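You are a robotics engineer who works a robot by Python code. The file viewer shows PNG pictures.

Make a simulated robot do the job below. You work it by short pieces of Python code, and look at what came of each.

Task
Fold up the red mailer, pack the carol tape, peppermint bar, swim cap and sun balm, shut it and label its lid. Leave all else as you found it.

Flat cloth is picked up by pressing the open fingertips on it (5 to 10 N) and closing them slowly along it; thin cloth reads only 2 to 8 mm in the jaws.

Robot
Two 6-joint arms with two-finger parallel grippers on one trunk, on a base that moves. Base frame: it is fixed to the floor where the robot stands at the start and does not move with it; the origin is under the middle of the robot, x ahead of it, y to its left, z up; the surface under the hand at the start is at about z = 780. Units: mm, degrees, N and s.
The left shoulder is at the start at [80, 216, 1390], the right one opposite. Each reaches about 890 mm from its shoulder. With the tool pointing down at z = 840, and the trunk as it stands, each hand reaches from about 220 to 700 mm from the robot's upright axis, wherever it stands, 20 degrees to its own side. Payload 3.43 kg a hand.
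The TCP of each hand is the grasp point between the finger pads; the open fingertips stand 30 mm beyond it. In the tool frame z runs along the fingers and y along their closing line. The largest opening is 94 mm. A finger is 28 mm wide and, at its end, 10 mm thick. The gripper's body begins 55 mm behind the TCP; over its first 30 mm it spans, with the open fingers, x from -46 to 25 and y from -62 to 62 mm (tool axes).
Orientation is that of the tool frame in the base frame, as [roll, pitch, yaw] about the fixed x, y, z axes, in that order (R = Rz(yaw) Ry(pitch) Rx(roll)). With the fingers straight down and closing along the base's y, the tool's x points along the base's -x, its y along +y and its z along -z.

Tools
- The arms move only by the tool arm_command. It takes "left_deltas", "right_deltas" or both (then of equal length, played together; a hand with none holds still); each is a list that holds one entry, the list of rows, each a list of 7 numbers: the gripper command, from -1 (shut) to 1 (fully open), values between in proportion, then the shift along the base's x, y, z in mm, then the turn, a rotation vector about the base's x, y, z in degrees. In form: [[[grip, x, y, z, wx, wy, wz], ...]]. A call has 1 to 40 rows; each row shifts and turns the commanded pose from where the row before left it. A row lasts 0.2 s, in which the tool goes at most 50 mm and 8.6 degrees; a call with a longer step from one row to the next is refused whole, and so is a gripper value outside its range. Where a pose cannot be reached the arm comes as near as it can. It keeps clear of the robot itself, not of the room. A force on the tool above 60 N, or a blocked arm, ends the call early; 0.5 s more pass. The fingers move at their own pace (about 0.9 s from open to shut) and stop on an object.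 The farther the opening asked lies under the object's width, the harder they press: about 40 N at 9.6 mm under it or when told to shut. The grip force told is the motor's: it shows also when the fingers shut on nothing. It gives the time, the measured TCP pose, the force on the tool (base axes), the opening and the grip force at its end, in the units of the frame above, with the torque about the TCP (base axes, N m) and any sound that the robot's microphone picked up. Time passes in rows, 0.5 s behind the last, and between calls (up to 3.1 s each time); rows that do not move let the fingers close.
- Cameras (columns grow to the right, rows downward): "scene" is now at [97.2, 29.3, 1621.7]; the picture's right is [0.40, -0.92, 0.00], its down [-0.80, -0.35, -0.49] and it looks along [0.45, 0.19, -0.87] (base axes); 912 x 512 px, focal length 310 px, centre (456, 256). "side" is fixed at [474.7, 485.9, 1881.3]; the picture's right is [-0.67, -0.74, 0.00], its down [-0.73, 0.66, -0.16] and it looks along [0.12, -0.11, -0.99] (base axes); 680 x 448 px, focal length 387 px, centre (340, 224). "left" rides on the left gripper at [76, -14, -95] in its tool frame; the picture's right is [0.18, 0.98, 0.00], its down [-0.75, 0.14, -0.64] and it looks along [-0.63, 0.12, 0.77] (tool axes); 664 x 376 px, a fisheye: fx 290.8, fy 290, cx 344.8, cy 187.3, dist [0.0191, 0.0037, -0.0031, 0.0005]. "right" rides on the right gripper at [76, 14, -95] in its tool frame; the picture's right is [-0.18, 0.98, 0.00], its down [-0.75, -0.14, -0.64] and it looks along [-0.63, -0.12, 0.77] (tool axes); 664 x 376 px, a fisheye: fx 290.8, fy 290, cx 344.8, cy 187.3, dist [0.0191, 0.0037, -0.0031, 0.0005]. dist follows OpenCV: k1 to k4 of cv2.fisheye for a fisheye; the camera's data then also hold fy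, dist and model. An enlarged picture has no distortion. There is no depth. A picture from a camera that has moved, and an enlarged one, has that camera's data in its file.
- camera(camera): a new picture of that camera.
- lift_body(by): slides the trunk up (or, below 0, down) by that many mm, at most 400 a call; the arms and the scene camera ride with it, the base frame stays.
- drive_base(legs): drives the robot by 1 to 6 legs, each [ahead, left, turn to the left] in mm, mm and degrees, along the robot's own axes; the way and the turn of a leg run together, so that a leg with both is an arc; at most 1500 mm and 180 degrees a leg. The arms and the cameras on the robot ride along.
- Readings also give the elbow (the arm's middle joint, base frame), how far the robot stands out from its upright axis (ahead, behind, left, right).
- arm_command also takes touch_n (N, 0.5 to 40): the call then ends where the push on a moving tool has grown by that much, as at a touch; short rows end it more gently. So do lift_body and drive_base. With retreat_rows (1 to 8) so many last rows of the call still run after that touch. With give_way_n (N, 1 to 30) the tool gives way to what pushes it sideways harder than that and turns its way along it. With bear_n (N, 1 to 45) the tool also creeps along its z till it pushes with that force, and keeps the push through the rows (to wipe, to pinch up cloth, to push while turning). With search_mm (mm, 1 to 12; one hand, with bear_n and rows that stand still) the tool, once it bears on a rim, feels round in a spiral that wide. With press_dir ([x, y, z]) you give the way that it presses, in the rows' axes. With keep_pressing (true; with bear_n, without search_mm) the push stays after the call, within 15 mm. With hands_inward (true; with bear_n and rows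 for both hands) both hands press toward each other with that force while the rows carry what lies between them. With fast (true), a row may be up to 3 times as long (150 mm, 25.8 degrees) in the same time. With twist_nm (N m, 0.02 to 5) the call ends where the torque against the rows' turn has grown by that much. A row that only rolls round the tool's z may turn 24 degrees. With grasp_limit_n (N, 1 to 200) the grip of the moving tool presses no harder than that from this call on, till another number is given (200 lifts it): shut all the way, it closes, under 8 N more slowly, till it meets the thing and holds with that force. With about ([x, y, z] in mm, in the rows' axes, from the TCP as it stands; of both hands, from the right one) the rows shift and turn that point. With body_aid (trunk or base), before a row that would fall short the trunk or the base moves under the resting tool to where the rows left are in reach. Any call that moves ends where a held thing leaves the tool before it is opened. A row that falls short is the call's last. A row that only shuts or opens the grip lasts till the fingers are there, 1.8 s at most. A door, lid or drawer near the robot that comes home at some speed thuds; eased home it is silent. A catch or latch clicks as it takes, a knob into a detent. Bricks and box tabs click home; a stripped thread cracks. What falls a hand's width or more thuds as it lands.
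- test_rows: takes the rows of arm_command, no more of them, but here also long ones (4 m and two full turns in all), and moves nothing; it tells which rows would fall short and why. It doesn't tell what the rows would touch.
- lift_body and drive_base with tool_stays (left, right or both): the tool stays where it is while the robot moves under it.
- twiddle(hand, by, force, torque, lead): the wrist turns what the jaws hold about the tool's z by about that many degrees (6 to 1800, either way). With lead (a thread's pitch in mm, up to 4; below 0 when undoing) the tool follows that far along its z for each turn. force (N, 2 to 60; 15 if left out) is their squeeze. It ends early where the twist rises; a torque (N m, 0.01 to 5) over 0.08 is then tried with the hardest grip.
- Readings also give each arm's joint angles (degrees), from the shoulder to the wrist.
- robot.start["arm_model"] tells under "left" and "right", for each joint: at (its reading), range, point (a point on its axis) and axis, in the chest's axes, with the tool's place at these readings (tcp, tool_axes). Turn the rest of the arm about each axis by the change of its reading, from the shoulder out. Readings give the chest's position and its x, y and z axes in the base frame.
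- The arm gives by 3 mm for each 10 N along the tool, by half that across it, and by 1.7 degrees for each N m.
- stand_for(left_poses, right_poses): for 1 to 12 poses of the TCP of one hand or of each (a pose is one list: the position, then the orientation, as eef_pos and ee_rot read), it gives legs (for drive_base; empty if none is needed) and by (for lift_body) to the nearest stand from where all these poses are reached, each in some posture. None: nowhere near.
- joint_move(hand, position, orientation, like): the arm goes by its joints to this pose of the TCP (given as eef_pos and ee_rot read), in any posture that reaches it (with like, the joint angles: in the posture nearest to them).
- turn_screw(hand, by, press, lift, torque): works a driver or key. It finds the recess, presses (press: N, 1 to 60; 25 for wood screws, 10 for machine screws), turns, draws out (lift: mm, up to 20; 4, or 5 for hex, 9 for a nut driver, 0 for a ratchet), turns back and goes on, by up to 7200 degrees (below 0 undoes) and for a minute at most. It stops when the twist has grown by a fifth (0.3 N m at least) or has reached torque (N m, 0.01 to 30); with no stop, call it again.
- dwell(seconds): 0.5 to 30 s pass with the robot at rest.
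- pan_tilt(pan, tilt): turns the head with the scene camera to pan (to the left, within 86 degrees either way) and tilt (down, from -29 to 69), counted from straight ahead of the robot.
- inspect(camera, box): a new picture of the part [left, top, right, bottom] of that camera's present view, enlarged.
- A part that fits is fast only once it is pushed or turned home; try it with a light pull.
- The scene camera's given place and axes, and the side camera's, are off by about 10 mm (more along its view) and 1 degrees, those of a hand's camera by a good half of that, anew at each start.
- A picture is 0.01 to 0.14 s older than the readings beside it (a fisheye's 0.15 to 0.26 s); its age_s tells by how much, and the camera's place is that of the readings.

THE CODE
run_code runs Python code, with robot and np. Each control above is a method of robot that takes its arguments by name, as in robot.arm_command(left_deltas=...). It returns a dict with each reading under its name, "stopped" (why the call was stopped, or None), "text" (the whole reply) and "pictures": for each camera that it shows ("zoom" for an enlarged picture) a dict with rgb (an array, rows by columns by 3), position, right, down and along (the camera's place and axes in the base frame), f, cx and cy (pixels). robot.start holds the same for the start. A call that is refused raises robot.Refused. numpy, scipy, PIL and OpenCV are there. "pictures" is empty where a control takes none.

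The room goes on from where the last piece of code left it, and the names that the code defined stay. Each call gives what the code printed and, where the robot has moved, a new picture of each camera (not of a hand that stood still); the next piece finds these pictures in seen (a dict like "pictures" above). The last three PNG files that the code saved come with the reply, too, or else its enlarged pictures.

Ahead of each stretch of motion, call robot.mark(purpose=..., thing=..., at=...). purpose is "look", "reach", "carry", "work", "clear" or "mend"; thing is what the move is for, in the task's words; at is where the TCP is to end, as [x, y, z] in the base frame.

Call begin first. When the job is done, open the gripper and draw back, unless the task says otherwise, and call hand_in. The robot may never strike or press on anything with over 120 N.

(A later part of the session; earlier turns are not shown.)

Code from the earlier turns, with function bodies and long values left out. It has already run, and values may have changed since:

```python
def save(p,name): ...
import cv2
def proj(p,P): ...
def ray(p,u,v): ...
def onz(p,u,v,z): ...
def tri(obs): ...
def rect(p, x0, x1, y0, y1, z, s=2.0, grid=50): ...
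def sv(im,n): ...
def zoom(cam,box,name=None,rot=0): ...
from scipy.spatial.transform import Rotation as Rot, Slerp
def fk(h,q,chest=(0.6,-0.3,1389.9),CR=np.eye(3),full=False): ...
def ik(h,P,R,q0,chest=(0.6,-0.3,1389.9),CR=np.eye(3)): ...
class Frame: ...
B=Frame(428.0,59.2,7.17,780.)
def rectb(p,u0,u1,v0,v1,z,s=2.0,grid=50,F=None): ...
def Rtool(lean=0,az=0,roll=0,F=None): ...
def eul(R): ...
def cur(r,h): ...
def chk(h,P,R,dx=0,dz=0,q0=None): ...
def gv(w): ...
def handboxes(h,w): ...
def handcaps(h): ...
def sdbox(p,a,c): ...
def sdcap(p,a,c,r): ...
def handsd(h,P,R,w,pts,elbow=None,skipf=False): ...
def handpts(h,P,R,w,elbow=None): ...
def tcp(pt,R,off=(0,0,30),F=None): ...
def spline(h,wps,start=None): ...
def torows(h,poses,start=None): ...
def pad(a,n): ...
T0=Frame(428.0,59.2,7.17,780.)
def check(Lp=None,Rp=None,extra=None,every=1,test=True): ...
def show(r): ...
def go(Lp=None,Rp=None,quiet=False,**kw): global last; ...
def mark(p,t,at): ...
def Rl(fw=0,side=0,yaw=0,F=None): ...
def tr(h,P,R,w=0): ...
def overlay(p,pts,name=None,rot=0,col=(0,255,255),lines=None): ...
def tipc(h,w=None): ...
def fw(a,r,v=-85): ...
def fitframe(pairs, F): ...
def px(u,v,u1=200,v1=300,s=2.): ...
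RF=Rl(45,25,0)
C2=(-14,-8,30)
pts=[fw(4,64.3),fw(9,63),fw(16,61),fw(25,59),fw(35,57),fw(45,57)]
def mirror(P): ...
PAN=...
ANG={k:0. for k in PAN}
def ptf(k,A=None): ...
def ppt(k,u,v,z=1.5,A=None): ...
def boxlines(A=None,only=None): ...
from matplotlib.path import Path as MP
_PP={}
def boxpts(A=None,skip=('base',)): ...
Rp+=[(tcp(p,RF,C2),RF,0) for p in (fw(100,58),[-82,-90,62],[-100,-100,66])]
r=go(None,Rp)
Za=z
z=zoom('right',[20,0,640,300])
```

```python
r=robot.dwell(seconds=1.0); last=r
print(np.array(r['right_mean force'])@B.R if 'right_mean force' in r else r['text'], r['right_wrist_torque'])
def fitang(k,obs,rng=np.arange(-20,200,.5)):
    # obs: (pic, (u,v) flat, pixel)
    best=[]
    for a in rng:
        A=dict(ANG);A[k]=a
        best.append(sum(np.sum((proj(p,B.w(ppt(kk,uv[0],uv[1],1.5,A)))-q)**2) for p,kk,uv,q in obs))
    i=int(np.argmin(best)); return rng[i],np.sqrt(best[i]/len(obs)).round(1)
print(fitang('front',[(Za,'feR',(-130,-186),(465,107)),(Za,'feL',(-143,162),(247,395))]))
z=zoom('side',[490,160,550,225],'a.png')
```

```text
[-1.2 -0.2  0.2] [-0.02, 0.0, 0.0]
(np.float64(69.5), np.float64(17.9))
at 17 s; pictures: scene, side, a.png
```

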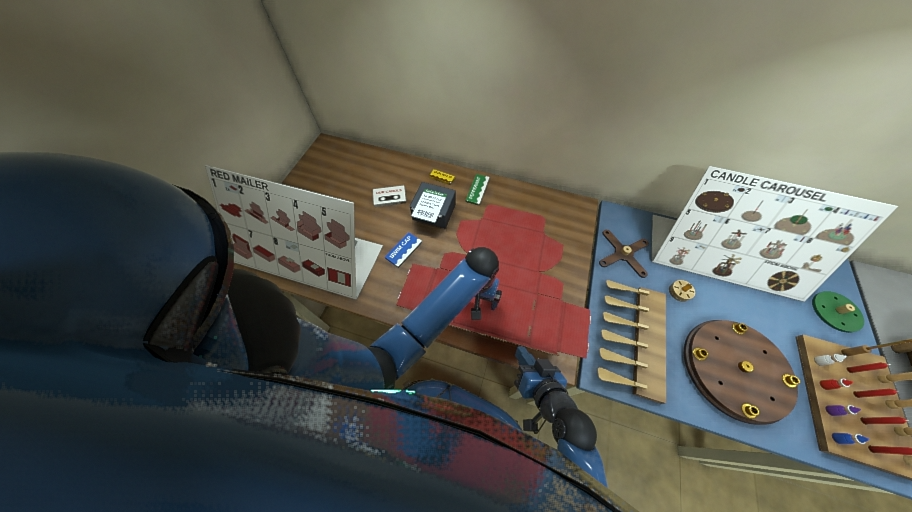

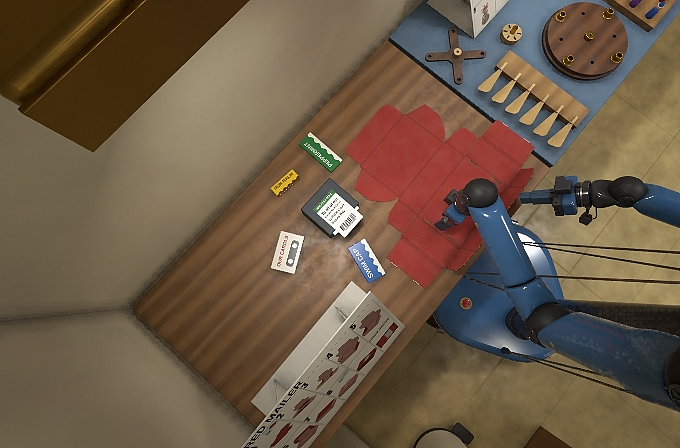

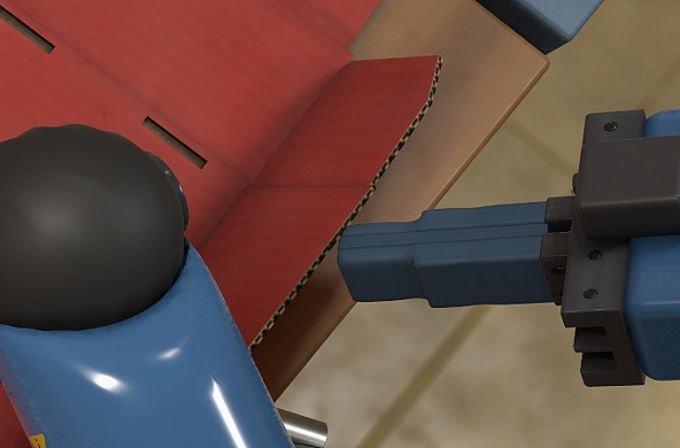

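```python
def extreme(R,dirw,w=0,fingers=(1,-1),rr=2.5,soft=0.0):
    """tool point of the fingertips farthest along world dir"""
    d=R.T@dirw; Cs=np.array([[x*(14-rr),s*(w/2+y),30-rr] for x in (1,-1) for s in fingers for y in (rr,10-rr)])
    sc=Cs@d
    wt=np.exp((sc-sc.max())/max(soft,1e-3)); wt/=wt.sum()
    p=wt@Cs; p=p+d*(sc.max()-p@d)
    return p+rr*d
def pushpose(k,uv,A,R,w=0,fingers=(1,-1),gap=0,side=-1,soft=2.0):
    """pose whose fingertip touches panel k at flat point uv from its underside (side=-1) or top (+1)"""
    Rk,t=ptf(k,A); n=B.R@Rk@np.array([0,0,side*1.]); X=B.w(Rk@np.array([uv[0],uv[1],1.5])+t)+n*(1.5+gap)
    return X-R@extreme(R,-n,w,fingers,soft=soft)
def A_(**kw):
    A=dict(ANG); A.update(kw); return A
def fwp(a,r=57,v=-85): return (pushpose('front',(-76-r,v),A_(front=a),RF),RF,0)
seq=[fwp(78,61,-93),fwp(92,58,-88),fwp(108),fwp(122),fwp(134),fwp(140)]
check(None,seq,extra=lambda i:{k:v for k,v in boxpts(A_(front=[78,92,108,122,134,140][i])).items() if k!='front'},test=True)
mark('work','red mailer',seq[-1][0])
r=go(None,seq+[seq[-1]]*3); print('140',np.array(r['right_mean force'])@B.R)
za=zoom('side',[440,160,550,290]); overlay(za,[],'a.png',lines=boxlines(A_(front=140),['front','feR','feL']))
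s=[fwp(130),fwp(115)]; r=go(None,s+[s[-1]]*3,quiet=True); print('115',np.array(r['right_mean force'])@B.R)
s=[fwp(102),fwp(90)]; r=go(None,s+[s[-1]]*3,quiet=True); print('90',np.array(r['right_mean force'])@B.R)
zb=zoom('side',[440,160,550,290]); overlay(zb,[],'b.png',lines=boxlines(A_(front=90),['front','feR','feL']))
```

```text
right n 6 ikerr 0.0 qmin [-22.8 -34.6   0.  108.1  25.1 -39.7 -13.1] qmax [-20.  -23.7   0.  115.   27.3 -35.2 -10.3] dq 2.6 step 16.4 0.2
   {'table': (32, 4), 'feR': (11, 0)}
   hands apart 56 at 5
    every row is in reach
left tcp [420.7 107.3 812.2] tip(box) [ 7.7 49.8  2.2] rot [ 180.     0.7 -172.4] F(box) [ 4.5  1.4 28. ] w 93.8 gf 0.1
right tcp [384.2 -43.8 845.1] tip(box) [-32.3 -81.4  45.8] rot [ 154.9   44.6 -171.2] F(box) [-5.4 -1.6 -1.8] w 0.0 gf 28.8
stopped: None | t 19.1 | chest [-2.5, -0.3, 1390.2] | right joints allow a turn about the tool's z of: [180.0, -160.0]
140 [-6.7 -1.1 -1.2]
115 [-1.3 -0.4  2.5]
90 [-0.9 -0.6  0.4]
at 22 s; pictures: scene, right, side, a.png, b.png
```

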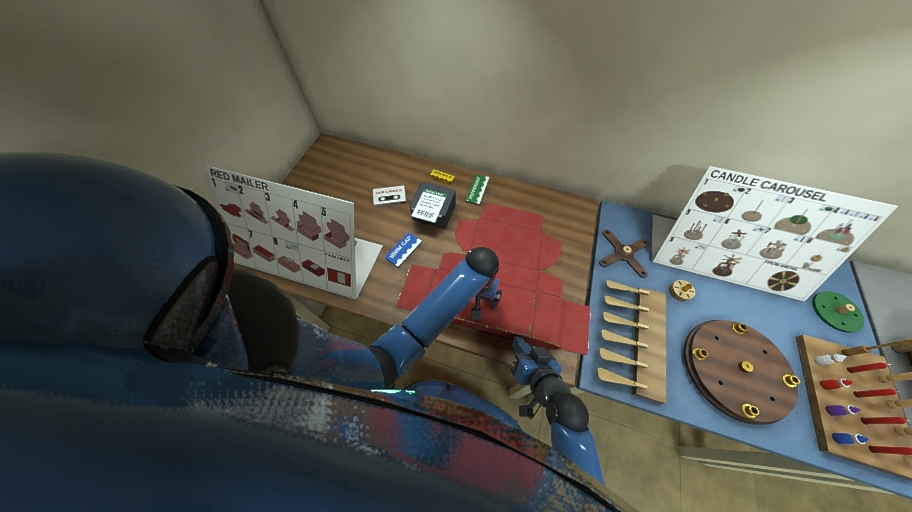

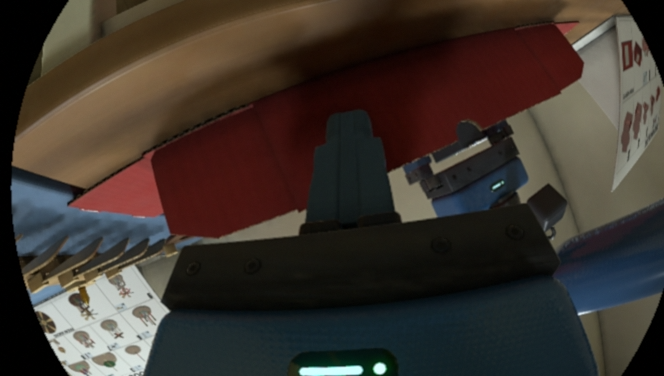

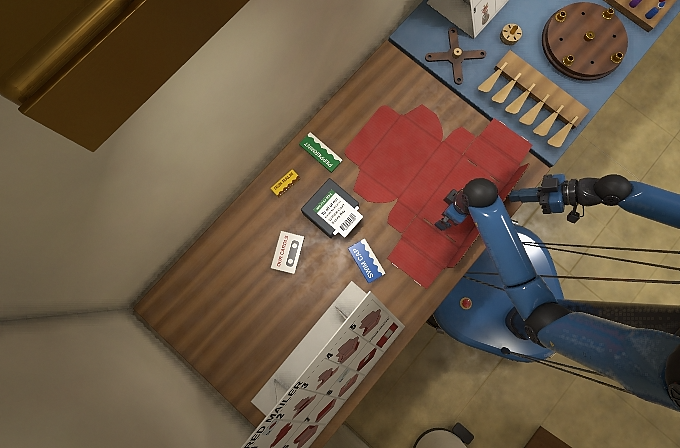

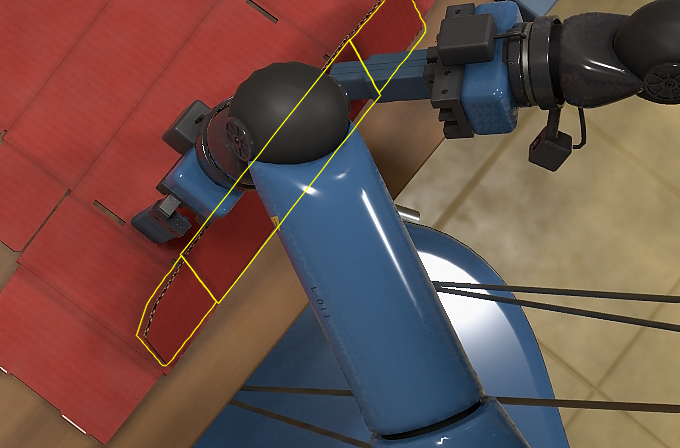

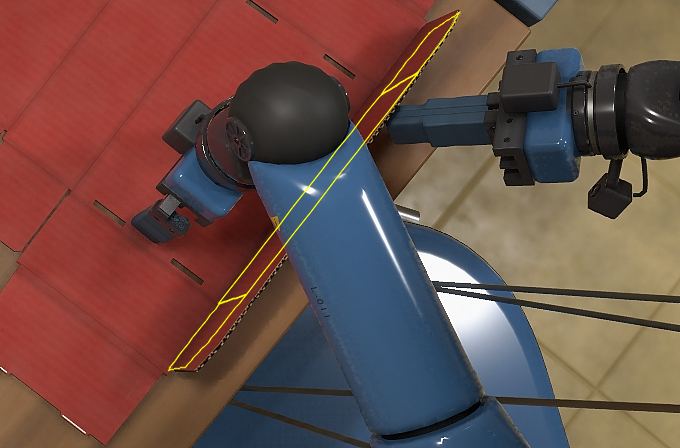

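```python
def fwp2(a,lean,r=57,v=-85,gap=0):
    R=Rl(lean,25,0); return (pushpose('front',(-76-r,v),A_(front=a),R,gap=gap,soft=0.5),R,0)
al=[(102,40),(116,33),(130,26),(143,19),(153,14),(157,13),(157,13),(157,13),(150,13),(135,13),(118,13),(100,13),(84,13)]
seq=[fwp2(*x) for x in al]+[fwp2(76,10,66,-90,6),fwp2(76,6,95,-100,14)]
check(None,seq)
mark('work','red mailer',seq[5][0])
r=go(None,seq+[seq[-1]]*2); print(np.array(r['right_mean force'])@B.R)
zb=zoom('side',[440,160,550,290]); overlay(zb,[],'b.png',lines=boxlines(A_(front=90),['front','feR','feL','base']))
```

```text
right n 15 ikerr 0.0 qmin [-22.9 -29.    0.  103.3  22.3 -95.3  -5.3] qmax [-12.9  -9.2   0.  123.3  24.6 -44.    7.1] dq 11.2 step 31.8 7.0
   {'table': (18, 5)}
   hands apart 54 at 5
    every row is in reach
left tcp [420.7 107.3 812.2] tip(box) [ 7.7 49.8  2.2] rot [ 180.     0.7 -172.4] F(box) [ 4.5  1.  31. ] w 93.8 gf 0.1
right tcp [306.5 -76.  890.8] tip(box) [-130.  -101.8   83.7] rot [ 155.1    6.1 -171.4] F(box) [-0.   1.   0.9] w 0.0 gf 28.1
stopped: None | t 25.5 | chest [-1.9, -0.2, 1390.2] | right joints allow a turn about the tool's z of: [160.0, -180.0]
[-0.5 -1.2  0.3]
at 26 s; pictures: scene, right, side, b.png
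```

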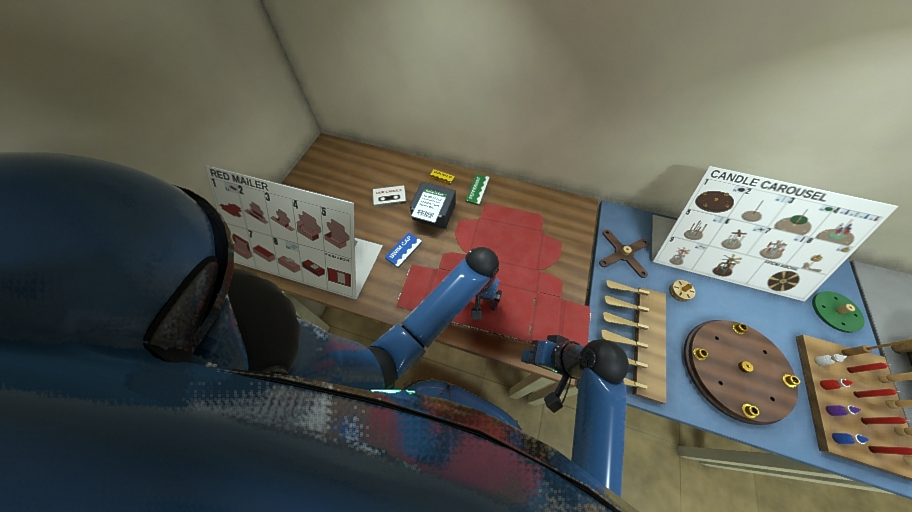

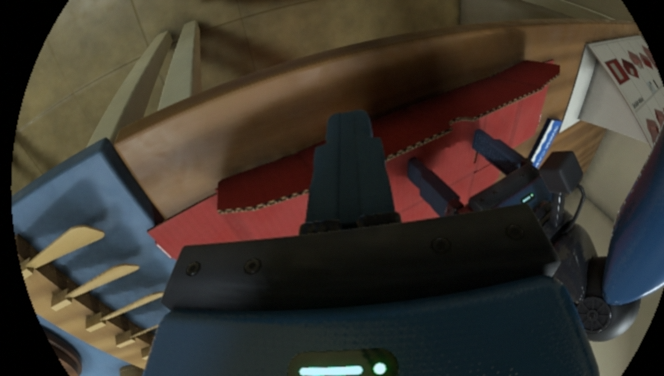

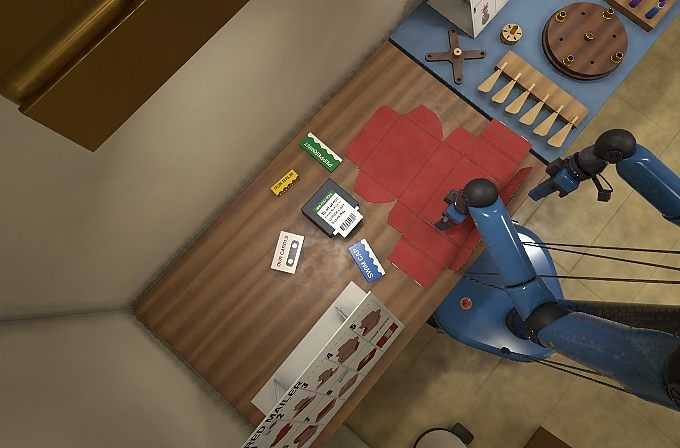

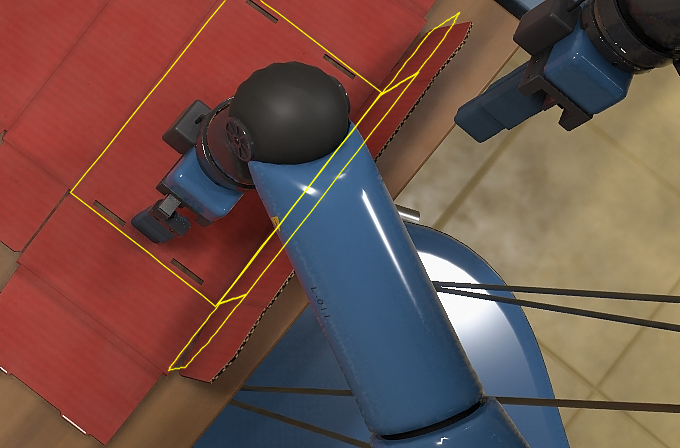

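```python
z1=zoom('side',[485,155,545,215],'a.png'); z2=zoom('side',[435,235,490,285],'b.png')
Zs=zoom('side',[375,110,560,290])
sv(rectb(Zs,-200,200,-300,300,2.5,2.0,F=T0),'c.png')
```

```text
at 26 s; pictures: a.png, b.png, c.png
```

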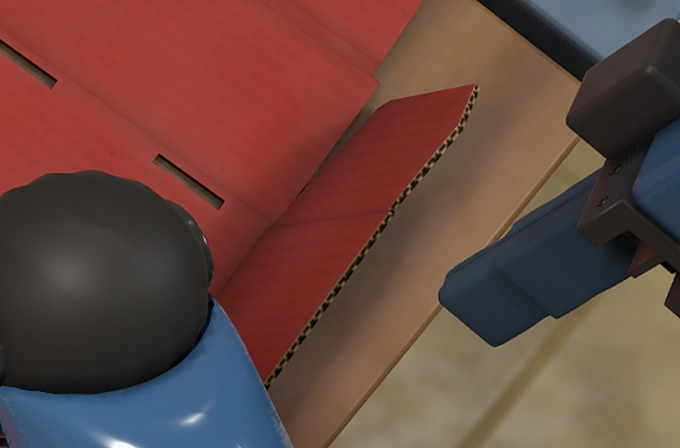

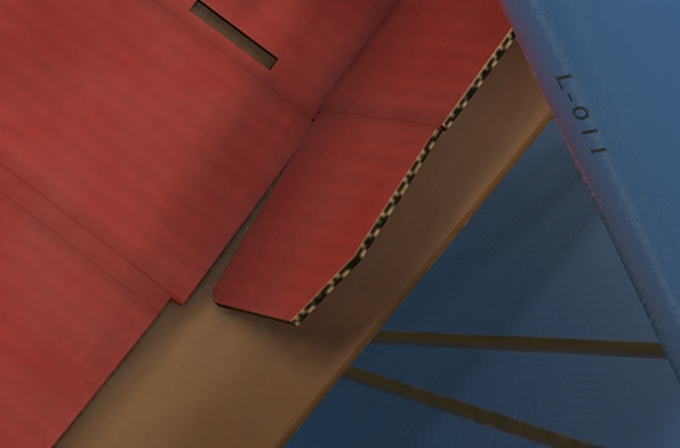

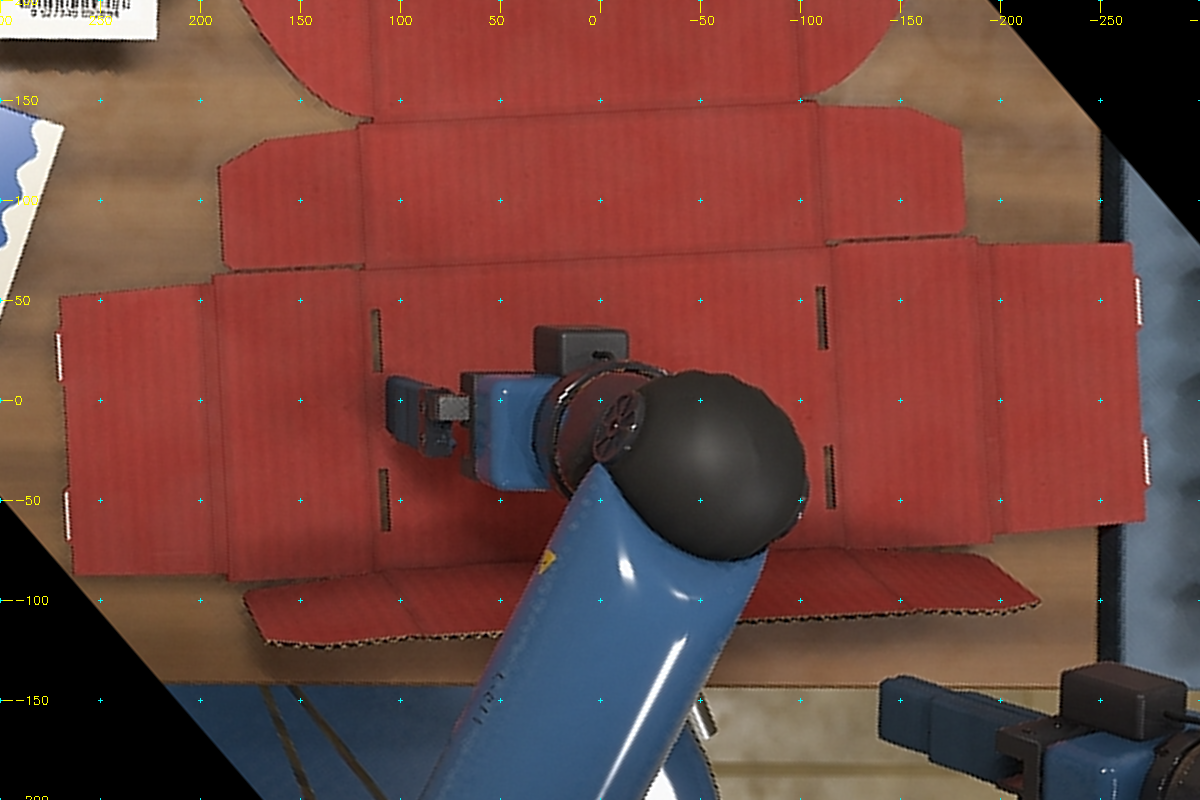

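```python
fitframe([((40,111.5),px(376.5,341)),((-40,111.5),px(384.5,500)),((40,-111.5),px(821.5,318)),((-40,-111.5),px(829.5,477))],B)
print(fitang('front',[(z1,'front',(-148,-115),(392,211))]),fitang('front',[(z2,'front',(-148,115),(443,128))]))
ANG['front']=73
print(fitang('feR',[(z1,'feR',(-130,-186),(476,86))]),fitang('feL',[(z2,'feL',(-130,186),(296,323))]))
```

```text
frame [423.7  57.2] 10.12 in T0 [-4.5 -1.5  0. ] res 0.2
(np.float64(74.5), np.float64(1.0)) (np.float64(74.5), np.float64(0.8))
(np.float64(-5.0), np.float64(1.1)) (np.float64(-5.5), np.float64(2.3))
at 26 s; pictures: none, as the robot has not moved
```

```python
ANG.update(front=74.5,feL=-5,feR=-5)
zs=zoom('side',[410,190,600,390],'a.png')
zc=zoom('scene',[400,340,640,470],'b.png')
zr=zoom('right',[60,0,300,170],'c.png',180)
```

```text
at 26 s; pictures: a.png, b.png, c.png
```

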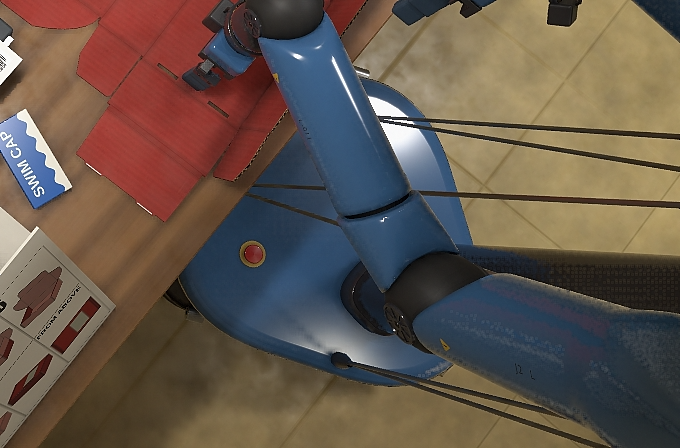

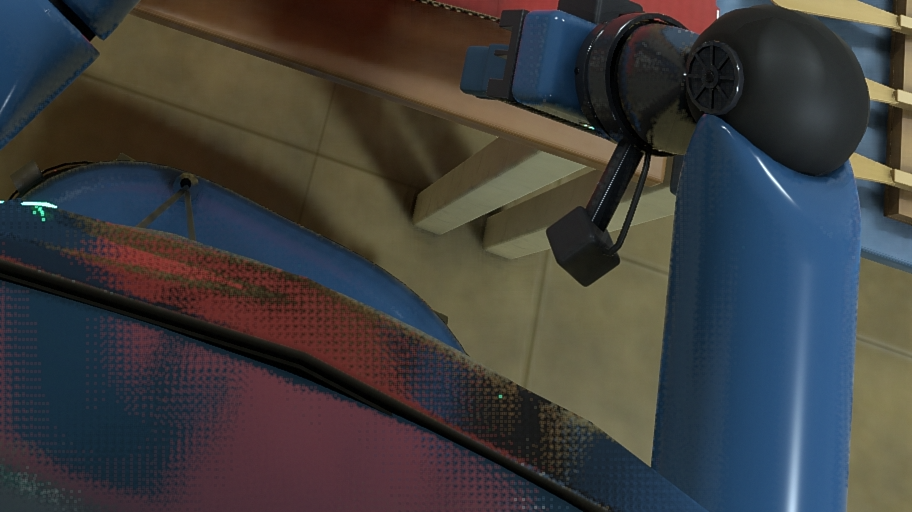

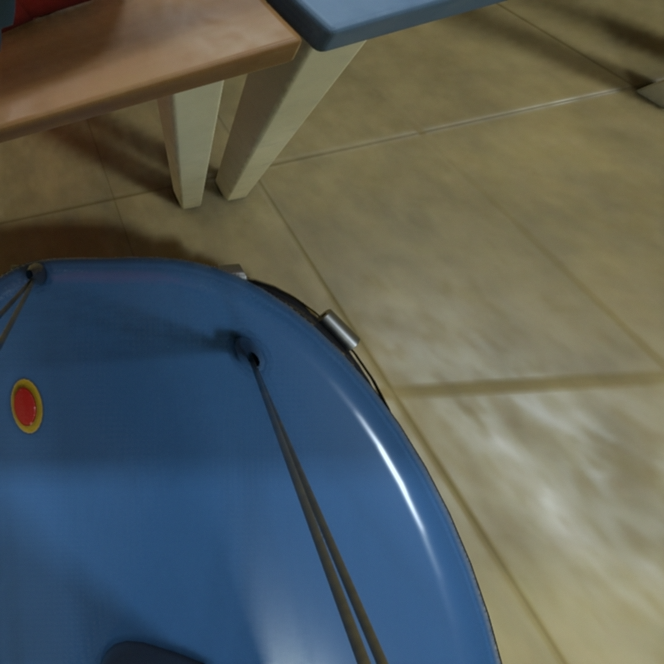

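```python
print('leg',onz(zc,416,226,0),onz(zc,440,236,0),onz(zr,663-184,663-208,0),onz(zr,663-201,663-206,0))
for zz in (100,250):
    print('base',zz,[onz(zc,*q,zz)[:2] for q in ((130,160),(200,172),(300,222),(380,268),(440,318))])
print('cable foot',tri([(zc,186,183),(zr,663-36,663-273)]), tri([(zs,380,118),(zr,663-252,663-358)]))
def Rz(a): return Rot.from_euler('z',a,degrees=True).as_matrix()
def Rpad(nang,lam,sgn,F=None):
    """closing line along azimuth nang (box frame, outward normal of the edge); outer finger lower by lean lam; sgn: +1 -> tool +y is outward"""
    F=F or B
    n=np.array([np.cos(np.radians(nang)),np.sin(np.radians(nang)),0]); up=np.array([0,0,1.]); l=np.radians(lam)
    z=-(up*np.cos(l)+n*np.sin(l)); yo=n*np.cos(l)-up*np.sin(l); y=yo*sgn
    return F.R@np.stack([np.cross(y,z),y,z],1)
def wingpose(a,lam,sgn,s=17,out=0,dz=0,nang=None):
    uv=np.array([289,-107])+s*np.array([-.341,-.940]); X=ppt('wingR',uv[0],uv[1],0,A_(back=a))
    na=-np.degrees(np.arctan(.363*np.cos(np.radians(a)))) if nang is None else nang
    R=Rpad(na,lam,sgn); n=np.array([np.cos(np.radians(na)),np.sin(np.radians(na)),0])
    return (B.w(X+n*out+[0,0,dz])-R@[0,sgn*47,30],R,94)
for sgn in (1,-1):
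  for dx,dz in ((70,-60),(110,0),(90,-30)):
    print('sgn',sgn,dx,dz,'camera at',B.R.T@wingpose(0,3.5,sgn)[1][:,0])
    q=None
    for a,lam in ((0,3.5),(20,15),(45,12),(75,0),(110,0),(146,0)):
        P,R,w=wingpose(a,lam,sgn); q,e,el,wr=chk('right',P,R,dx,dz,q); print('  ',a,q,e,P)
```

```text
leg [ 318.6 -153.3    0. ] [ 319.8 -184.6    0. ] [ 320.4 -152.2    0. ] [ 322.3 -186.5    0. ]
base 100 [array([235.6, 199.1]), array([257.1, 115.9]), array([254. , -14.9]), array([ 245.7, -118.1]), array([ 224.7, -198.2])]
base 250 [array([221.7, 182.3]), array([241.1, 107.3]), array([238.3, -10.6]), array([ 230.8, -103.7]), array([ 211.8, -175.8])]
cable foot (array([219.6, 113.8, 276.8]), [np.float64(2.9224234722393354), np.float64(2.922423472239298)]) (array([ 144.9, -147. ,  412.9]), [np.float64(12.427322641739682), np.float64(12.42732264173977)])
sgn 1 70 -60 camera at [0.3 0.9 0. ]
   0 [-20.9  41.9   0.   42.2   1.8 -87.2 120.6] 0.0 [679.7  -6.5 812.8]
   20 [ -18.8   47.8    0.    44.3    7.1 -105.5  118.6] 0.0 [675.1 -10.6 892.3]
   45 [ -20.    36.1    0.    75.4    6.5 -115.   117.3] 45.3 [625.7 -21.7 966.4]
   75 [ -24.3   11.2    0.   121.1    0.  -115.   109.6] 72.8 [ 527.2  -44.8 1011.7]
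   110 [ -28.3  -10.8    0.   144.5    0.  -115.   101.2] 77.3 [ 406.2  -76.8 1007.2]
   146 [ -35.3  -25.2    0.   146.3    0.  -115.    98.5] 25.8 [ 309.  -102.   928.9]
sgn 1 110 0 camera at [0.3 0.9 0. ]
   0 [-22.4  35.6   0.   42.6   1.9 -81.3 121.9] 0.0 [679.7  -6.5 812.8]
   20 [ -20.1   39.1    0.    49.7    7.3 -102.   119.5] 0.0 [675.1 -10.6 892.3]
   45 [ -21.6   27.1    0.    81.8    6.3 -115.   118.6] 25.0 [625.7 -21.7 966.4]
   75 [ -26.8    4.7    0.   121.1    0.  -115.   112.1] 45.5 [ 527.2  -44.8 1011.7]
   110 [ -32.6  -15.8    0.   141.2    0.  -115.   105.4] 43.4 [ 406.2  -76.8 1007.2]
   146 [ -43.3  -29.1    0.   139.9    0.1 -110.8  106.5] 0.0 [ 309.  -102.   928.9]
sgn 1 90 -30 camera at [0.3 0.9 0. ]
   0 [-21.6  38.5   0.   43.    1.9 -84.6 121.2] 0.0 [679.7  -6.5 812.8]
   20 [ -19.4   43.2    0.    47.7    7.2 -104.1  119.1] 0.0 [675.1 -10.6 892.3]
   45 [ -20.8   31.1    0.    79.4    6.4 -115.   117.9] 36.0 [625.7 -21.7 966.4]
   75 [ -25.5    7.7    0.   121.4    0.  -115.   110.8] 59.5 [ 527.2  -44.8 1011.7]
   110 [ -30.3  -13.5    0.   143.1    0.  -115.   103.1] 60.5 [ 406.2  -76.8 1007.2]
   146 [ -39.   -26.3    0.   143.1    0.1 -115.   102.1] 8.0 [ 309.  -102.   928.9]
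sgn -1 70 -60 camera at [-0.3 -0.9  0. ]
   0 [-20.9  41.9   0.   42.2   1.8 -87.3 -59.4] 0.0 [679.7  -6.5 812.8]
   20 [ -18.8   47.8    0.    44.4    7.1 -105.5  -61.4] 0.0 [675.1 -10.6 892.3]
   45 [ -20.    36.1    0.    75.4    6.5 -115.   -62.7] 45.3 [625.7 -21.7 966.4]
   75 [ -24.3   11.2    0.   121.1    0.  -115.   -70.4] 72.8 [ 527.2  -44.8 1011.7]
   110 [ -28.3  -10.8    0.   144.5    0.  -115.   -78.9] 77.3 [ 406.2  -76.8 1007.2]
   146 [ -35.3  -25.2    0.   146.3    0.1 -115.   -81.6] 25.8 [ 309.  -102.   928.9]
sgn -1 110 0 camera at [-0.3 -0.9  0. ]
   0 [-22.4  35.6   0.   42.6   1.9 -81.3 -58.1] 0.0 [679.7  -6.5 812.8]
   20 [ -20.1   39.1    0.    49.7    7.3 -102.1  -60.5] 0.0 [675.1 -10.6 892.3]
   45 [ -21.6   27.1    0.    81.8    6.3 -115.   -61.5] 25.1 [625.7 -21.7 966.4]
   75 [ -26.8    4.7    0.   121.1    0.  -115.   -68. ] 45.5 [ 527.2  -44.8 1011.7]
   110 [ -32.5  -15.8    0.   141.2    0.1 -115.   -74.6] 43.4 [ 406.2  -76.8 1007.2]
   146 [ -43.3  -29.1    0.   139.9    0.1 -110.8  -73.5] 0.0 [ 309.  -102.   928.9]
sgn -1 90 -30 camera at [-0.3 -0.9  0. ]
   0 [-21.6  38.5   0.   43.1   1.8 -84.6 -58.8] 0.0 [679.7  -6.5 812.8]
   20 [ -19.4   43.2    0.    47.7    7.2 -104.1  -60.9] 0.0 [675.1 -10.6 892.3]
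   45 [ -20.8   31.1    0.    79.5    6.4 -115.   -62.1] 36.1 [625.7 -21.7 966.4]
   75 [ -25.5    7.7    0.   121.4    0.  -115.   -69.3] 59.5 [ 527.2  -44.8 1011.7]
   110 [ -30.3  -13.5    0.   143.1    0.  -115.   -76.9] 60.5 [ 406.2  -76.8 1007.2]
   146 [ -38.9  -26.3    0.   143.1    0.1 -115.   -77.9] 8.0 [ 309.  -102.   928.9]
at 26 s; pictures: none, as the robot has not moved
```

```python
def wingpose(a,lam,s=17,out=0,dz=0,nang=None,dr=0):
    uv=np.array([289-dr,107])+s*np.array([-.341,.940]); X=ppt('wingL',uv[0],uv[1],0,A_(back=a))
    na=np.degrees(np.arctan(.363*np.cos(np.radians(a)))) if nang is None else nang
    R=Rpad(na,lam,1); n=np.array([np.cos(np.radians(na)),np.sin(np.radians(na)),0])
    return (B.w(X+n*out+[0,0,dz])-R@[0,47,30],R,94)
print('camera at',B.R.T@wingpose(0,3.5)[1][:,0])
for dx,dz in ((0,0),(0,-40),(40,0),(40,118),(0,118)):
    print(dx,dz); q=None
    for a,lam in ((0,3.5),(20,10),(35,5),(45,0),(60,-10),(75,-15),(110,-15),(146,0)):
        P,R,w=wingpose(a,lam); q,e,el,wr=chk('left',P,R,dx,dz,q); print('  ',a,q,e,P)
P,R,w=wingpose(0,3.5,out=8); print(tr('left',P,R,94))
```

```text
camera at [-0.3  0.9  0. ]
0 0
   0 [ -0.4  51.    0.   12.5   2.  -66.5 -60.4] 1.1 [641.9 205.4 812.8]
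   20 [  0.8  42.4   0.   43.8   4.7 -95.1 -61.8] 0.0 [633.1 206.  888.8]
   35 [  -0.6   32.3    0.    70.2    2.4 -107.   -62.1] 0.0 [605.3 201.7 933.4]
   45 [  -2.    26.     0.    85.2    0.  -111.3  -63.5] 0.0 [579.3 198.  957.3]
   60 [  -4.9   15.2    0.   105.9   -4.6 -112.1  -66.8] 0.0 [531.7 192.  982. ]
   75 [  -6.9    6.3    0.   120.6   -6.1 -113.   -70.7] 0.0 [479.6 187.  998.6]
   110 [ -10.6  -13.4    0.   140.5   -3.7 -112.6  -78.2] 0.0 [354.8 176.4 994. ]
   146 [ -14.9  -24.8    0.   137.3    0.1 -112.6  -81.7] 0.0 [261.1 166.8 928.9]
0 -40
   0 [ -0.4  41.1   0.   39.9   1.8 -84.2 -59.8] 0.0 [641.9 205.4 812.8]
   20 [   0.8   41.2    0.    53.1    4.9 -103.3  -61.1] 0.0 [633.1 206.  888.8]
   35 [  -0.6   33.4    0.    75.4    2.5 -113.4  -61.8] 0.0 [605.3 201.7 933.4]
   45 [  -2.    27.1    0.    89.8    0.  -115.   -63.5] 9.8 [579.3 198.  957.3]
   60 [  -4.9   16.5    0.   110.4   -4.9 -115.   -67.3] 12.3 [531.7 192.  982. ]
   75 [  -7.     7.4    0.   125.3   -6.5 -115.   -71.4] 15.5 [479.6 187.  998.6]
   110 [ -10.6  -12.6    0.   145.9   -3.9 -115.   -78.7] 15.4 [354.8 176.4 994. ]
   146 [ -14.9  -25.5    0.   143.9    0.1 -115.   -81.7] 14.3 [261.1 166.8 928.9]
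40 0
   0 [ -0.4  32.8   0.   47.6   1.8 -83.5 -59.8] 0.0 [641.9 205.4 812.8]
   20 [   0.8   32.6    0.    61.2    4.8 -102.7  -61.2] 0.0 [633.1 206.  888.8]
   35 [  -0.7   25.3    0.    81.7    2.5 -111.6  -61.8] 0.0 [605.3 201.7 933.4]
   45 [  -2.2   19.8    0.    94.9    0.  -114.8  -63.3] 0.0 [579.3 198.  957.3]
   60 [  -5.4    9.5    0.   113.9   -4.7 -114.4  -66.5] 0.0 [531.7 192.  982. ]
   75 [  -7.8    0.6    0.   127.6   -6.4 -114.4  -70.1] 0.0 [479.6 187.  998.6]
   110 [ -12.8  -20.5    0.   145.8   -4.3 -110.9  -76.2] 0.0 [354.8 176.4 994. ]
   146 [ -18.8  -32.1    0.   141.3    0.1 -109.3  -77.8] 0.0 [261.1 166.8 928.9]
40 118
   0 [ -0.5  40.4   0.   12.5   2.1 -50.4 -60.7] 33.8 [641.9 205.4 812.8]
   20 [  0.8  46.6   0.   12.5   5.1 -67.5 -64.1] 3.0 [633.1 206.  888.8]
   35 [ -0.6  53.8   0.    2.    2.7 -68.5 -64.1] 41.2 [605.3 201.7 933.4]
   45 [ -2.2  54.5   0.    2.    0.  -72.  -63.3] 77.2 [579.3 198.  957.3]
   60 [ -6.2  54.1   0.    2.   -6.1 -74.9 -59.7] 136.8 [531.7 192.  982. ]
   75 [ -9.9  52.7   0.    2.   -9.7 -79.1 -58.2] 184.9 [479.6 187.  998.6]
   110 [-17.8  44.5   0.    2.   -9.8 -84.1 -61.6] 250.7 [354.8 176.4 994. ]
   146 [-18.9  33.2   0.    2.    0.  -80.2 -77.8] 220.7 [261.1 166.8 928.9]
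0 118
   0 [ -0.5  41.8   0.   12.5   2.1 -48.1 -60.6] 57.8 [641.9 205.4 812.8]
   20 [  0.7  47.9   0.   12.5   5.  -64.3 -63.9] 27.0 [633.1 206.  888.8]
   35 [ -0.6  55.1   0.    2.    2.6 -65.  -64.1] 17.1 [605.3 201.7 933.4]
   45 [ -2.   56.    0.    2.    0.  -68.6 -63.5] 53.1 [579.3 198.  957.3]
   60 [ -5.4  55.8   0.    2.   -5.8 -71.5 -60.7] 113.2 [531.7 192.  982. ]
   75 [ -8.4  54.7   0.    2.   -8.8 -76.1 -60.4] 162.1 [479.6 187.  998.6]
   110 [-13.4  47.5   0.    2.   -7.3 -82.5 -68.2] 230.9 [354.8 176.4 994. ]
   146 [-15.   36.3   0.    2.    0.  -80.1 -81.7] 204.9 [261.1 166.8 928.9]
left hand would fall short: row 1 (row 1: the arm is stretched; short by 13.0 mm and 3.0 degrees; the last pose is in reach with the trunk moved by -150.0 mm; with body_aid the robot looks for a place from which the rows are in reach)
at 26 s; pictures: scene, side
```

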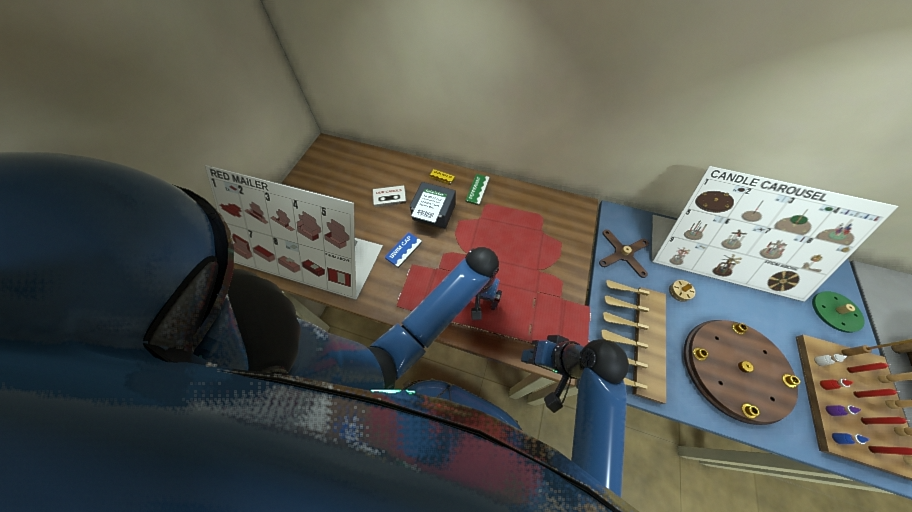

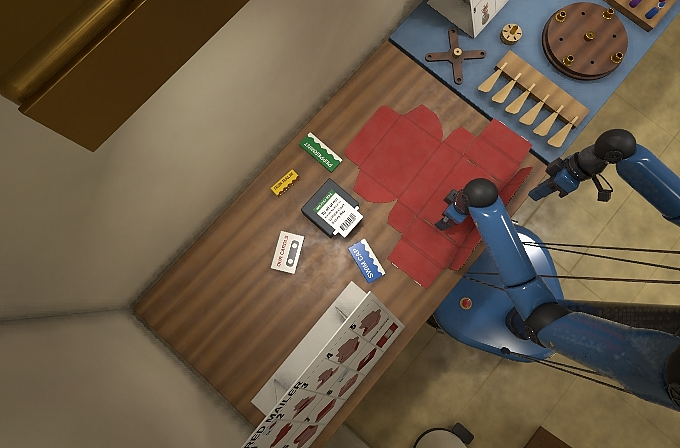

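```python
DX=np.array([35.,0,0])
RH=Rtool(0,0,0)
P1,R1,_=wingpose(0,3.5,out=9,dz=14)
P0,R0=cur(last,'left')
Rmid=Slerp([0,1],Rot.from_matrix([R0,R1]))([.15,.6]).as_matrix()
Lp=spline('left',[(P0+[6,3,22],Rmid[0],94,2),(P0*.4+(P1-DX)*.6+[0,0,35],Rmid[1],94,4),(P1-DX,R1,94,5)])
Rq=Rl(3,14,0)
Rp=spline('right',[(tcp([-112,-88,100],Rq),Rq,30,4),(tcp([-52,-48,85],RH),RH,80,4),(tcp([0,-35,12],RH)-DX,RH,94,4)])
check(Lp,Rp,extra=boxpts())
```

```text
left n 11 ikerr 0.0 qmin [-17.3   0.2   0.   46.    0.1 -99.9 -60.2] qmax [  0.1  35.1   0.   97.5   1.8 -84.3  19.9] dq 11.1 step 40.1 7.6
   {'disp': (30, 9), 'table': (11, 0), 'back': (20, 11), 'lid': (17, 10), 'flap': (33, 10), 'beL': (21, 10), 'wingL': (12, 11), 'outL': (13, 0)}
right n 12 ikerr 0.0 qmin [ -37.   -19.     0.    88.9    0.  -109.1    9.6] qmax [-15.5   6.3   0.  124.3  21.6 -95.3  26.9] dq 5.3 step 26.1 3.6
   {'table': (12, 11), 'front': (19, 5), 'feR': (23, 5), 'outR': (34, 11)}
   hands apart 104 at 7
    every row is in reach
at 26 s; pictures: scene, side
```

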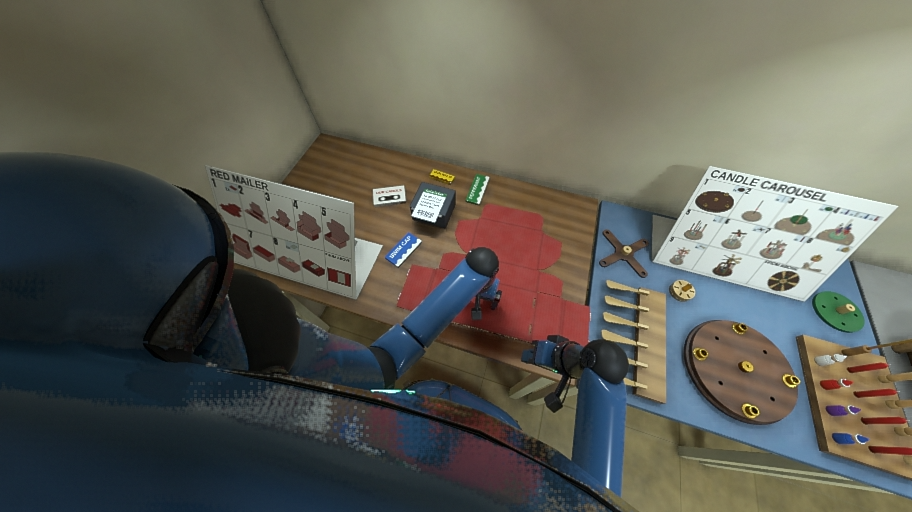

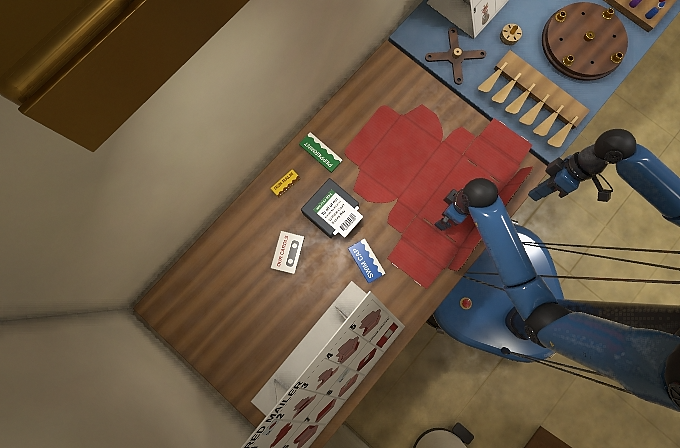

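```python
mark('reach','red mailer',P1)
r=go(Lp,Rp); print('L target',Lp[-1][0])
dzL=Lp[-1][0][2]-last['left_eef_pos'][2]
last=robot.drive_base(legs=[[35,0,0]]); show(last); print(last['robot x, y, heading'])
Zs2=zoom('side',[325,90,470,240]); overlay(Zs2,tipc('left'),'a.png',lines=boxlines())
z=zoom('left',[380,70,560,230]); overlay(z,tipc('left'),'b.png',180,lines=boxlines(only=['wingL','lid','flap']))
```

```text
left tcp [611.9 210.8 814.6] tip(box) [210.7 118.    4.6] rot [-177.    -0.6  119.4] F(box) [-0.3  1.5  3.2] w 93.8 gf 0.1
right tcp [397.1  22.3 825.6] tip(box) [-32.5 -29.5  15.6] rot [ 179.8   -0.3 -169.8] F(box) [ 0.4 -0.4 -0.8] w 94.0 gf 0.1
stopped: None | t 28.9 | chest [-1.6, 0.3, 1390.4] | left joints allow a turn about the tool's z of: [110.0, -230.0] right joints allow a turn about the tool's z of: [140.0, -190.0]
L target [614.7 209.9 826.8]
left tcp [647.7 210.  815.1] tip(box) [245.8 110.9   5.1] rot [-177.    -0.6  119.3] F(box) [-1.9  0.8  4.1] w 94.1 gf 0.1
right tcp [433.5  19.5 825.8] tip(box) [  2.9 -38.7  15.8] rot [ 179.8   -0.3 -169.8] F(box) [0.8 0.2 0.8] w 94.0 gf 0.3
stopped: None | t 30.4 | chest [36.3, -0.3, 1389.8] | 
[33.8, -0.3, -0.2]
at 30 s; pictures: scene, right, left, side, a.png, b.png
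```

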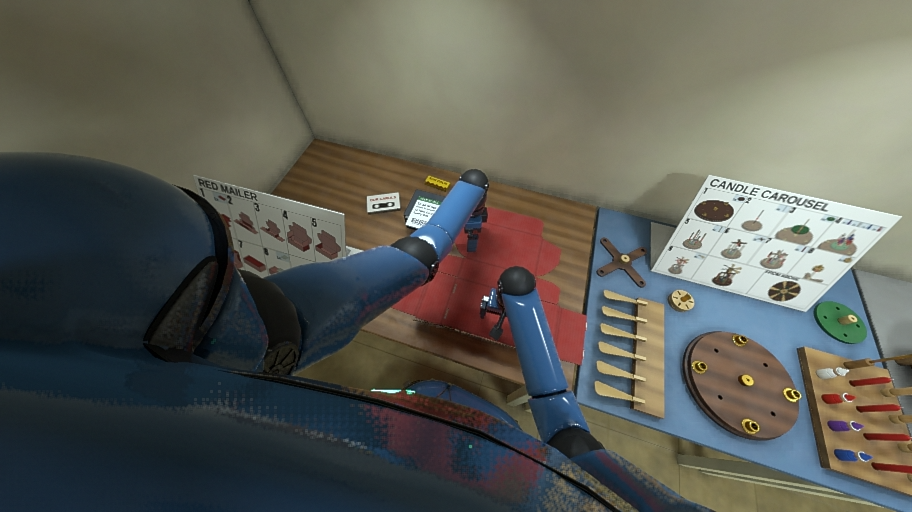

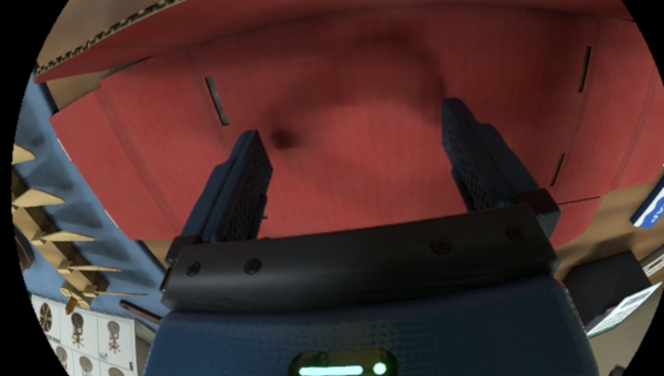

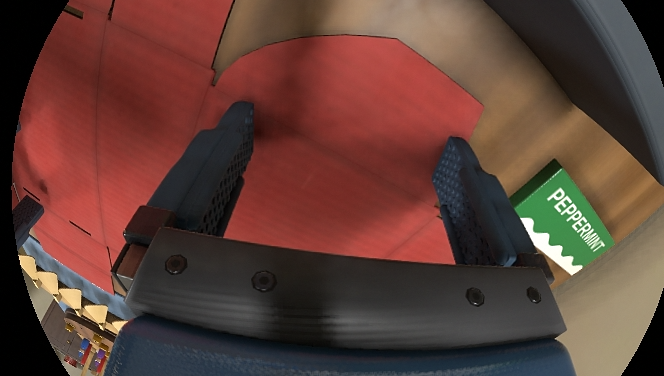

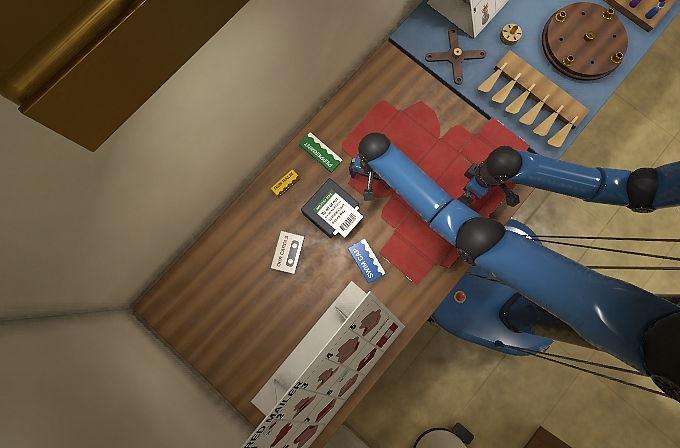

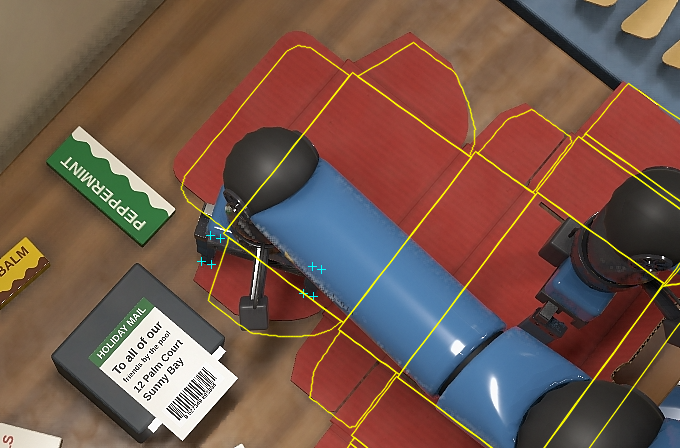

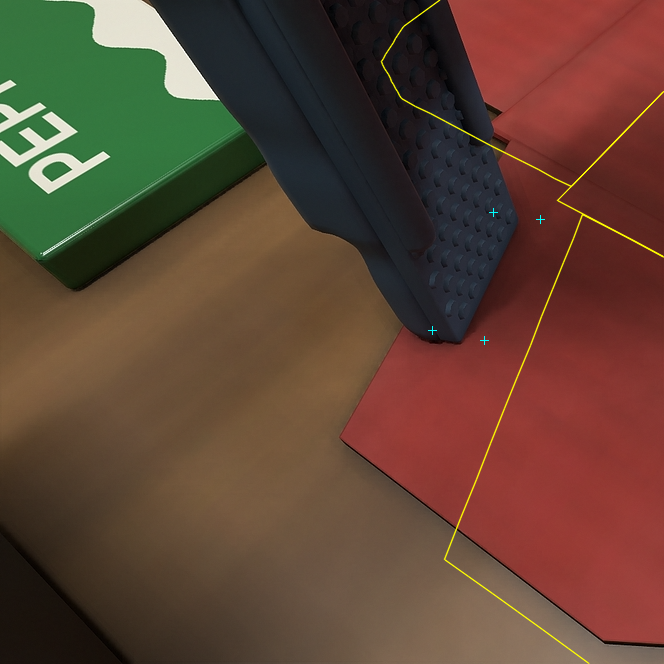

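```python
Zs=zoom('side',[335,90,560,290])
sv(rectb(Zs,-150,400,-300,300,2.5,2.0,F=T0),'a.png')
```

```text
at 30 s; pictures: a.png
```

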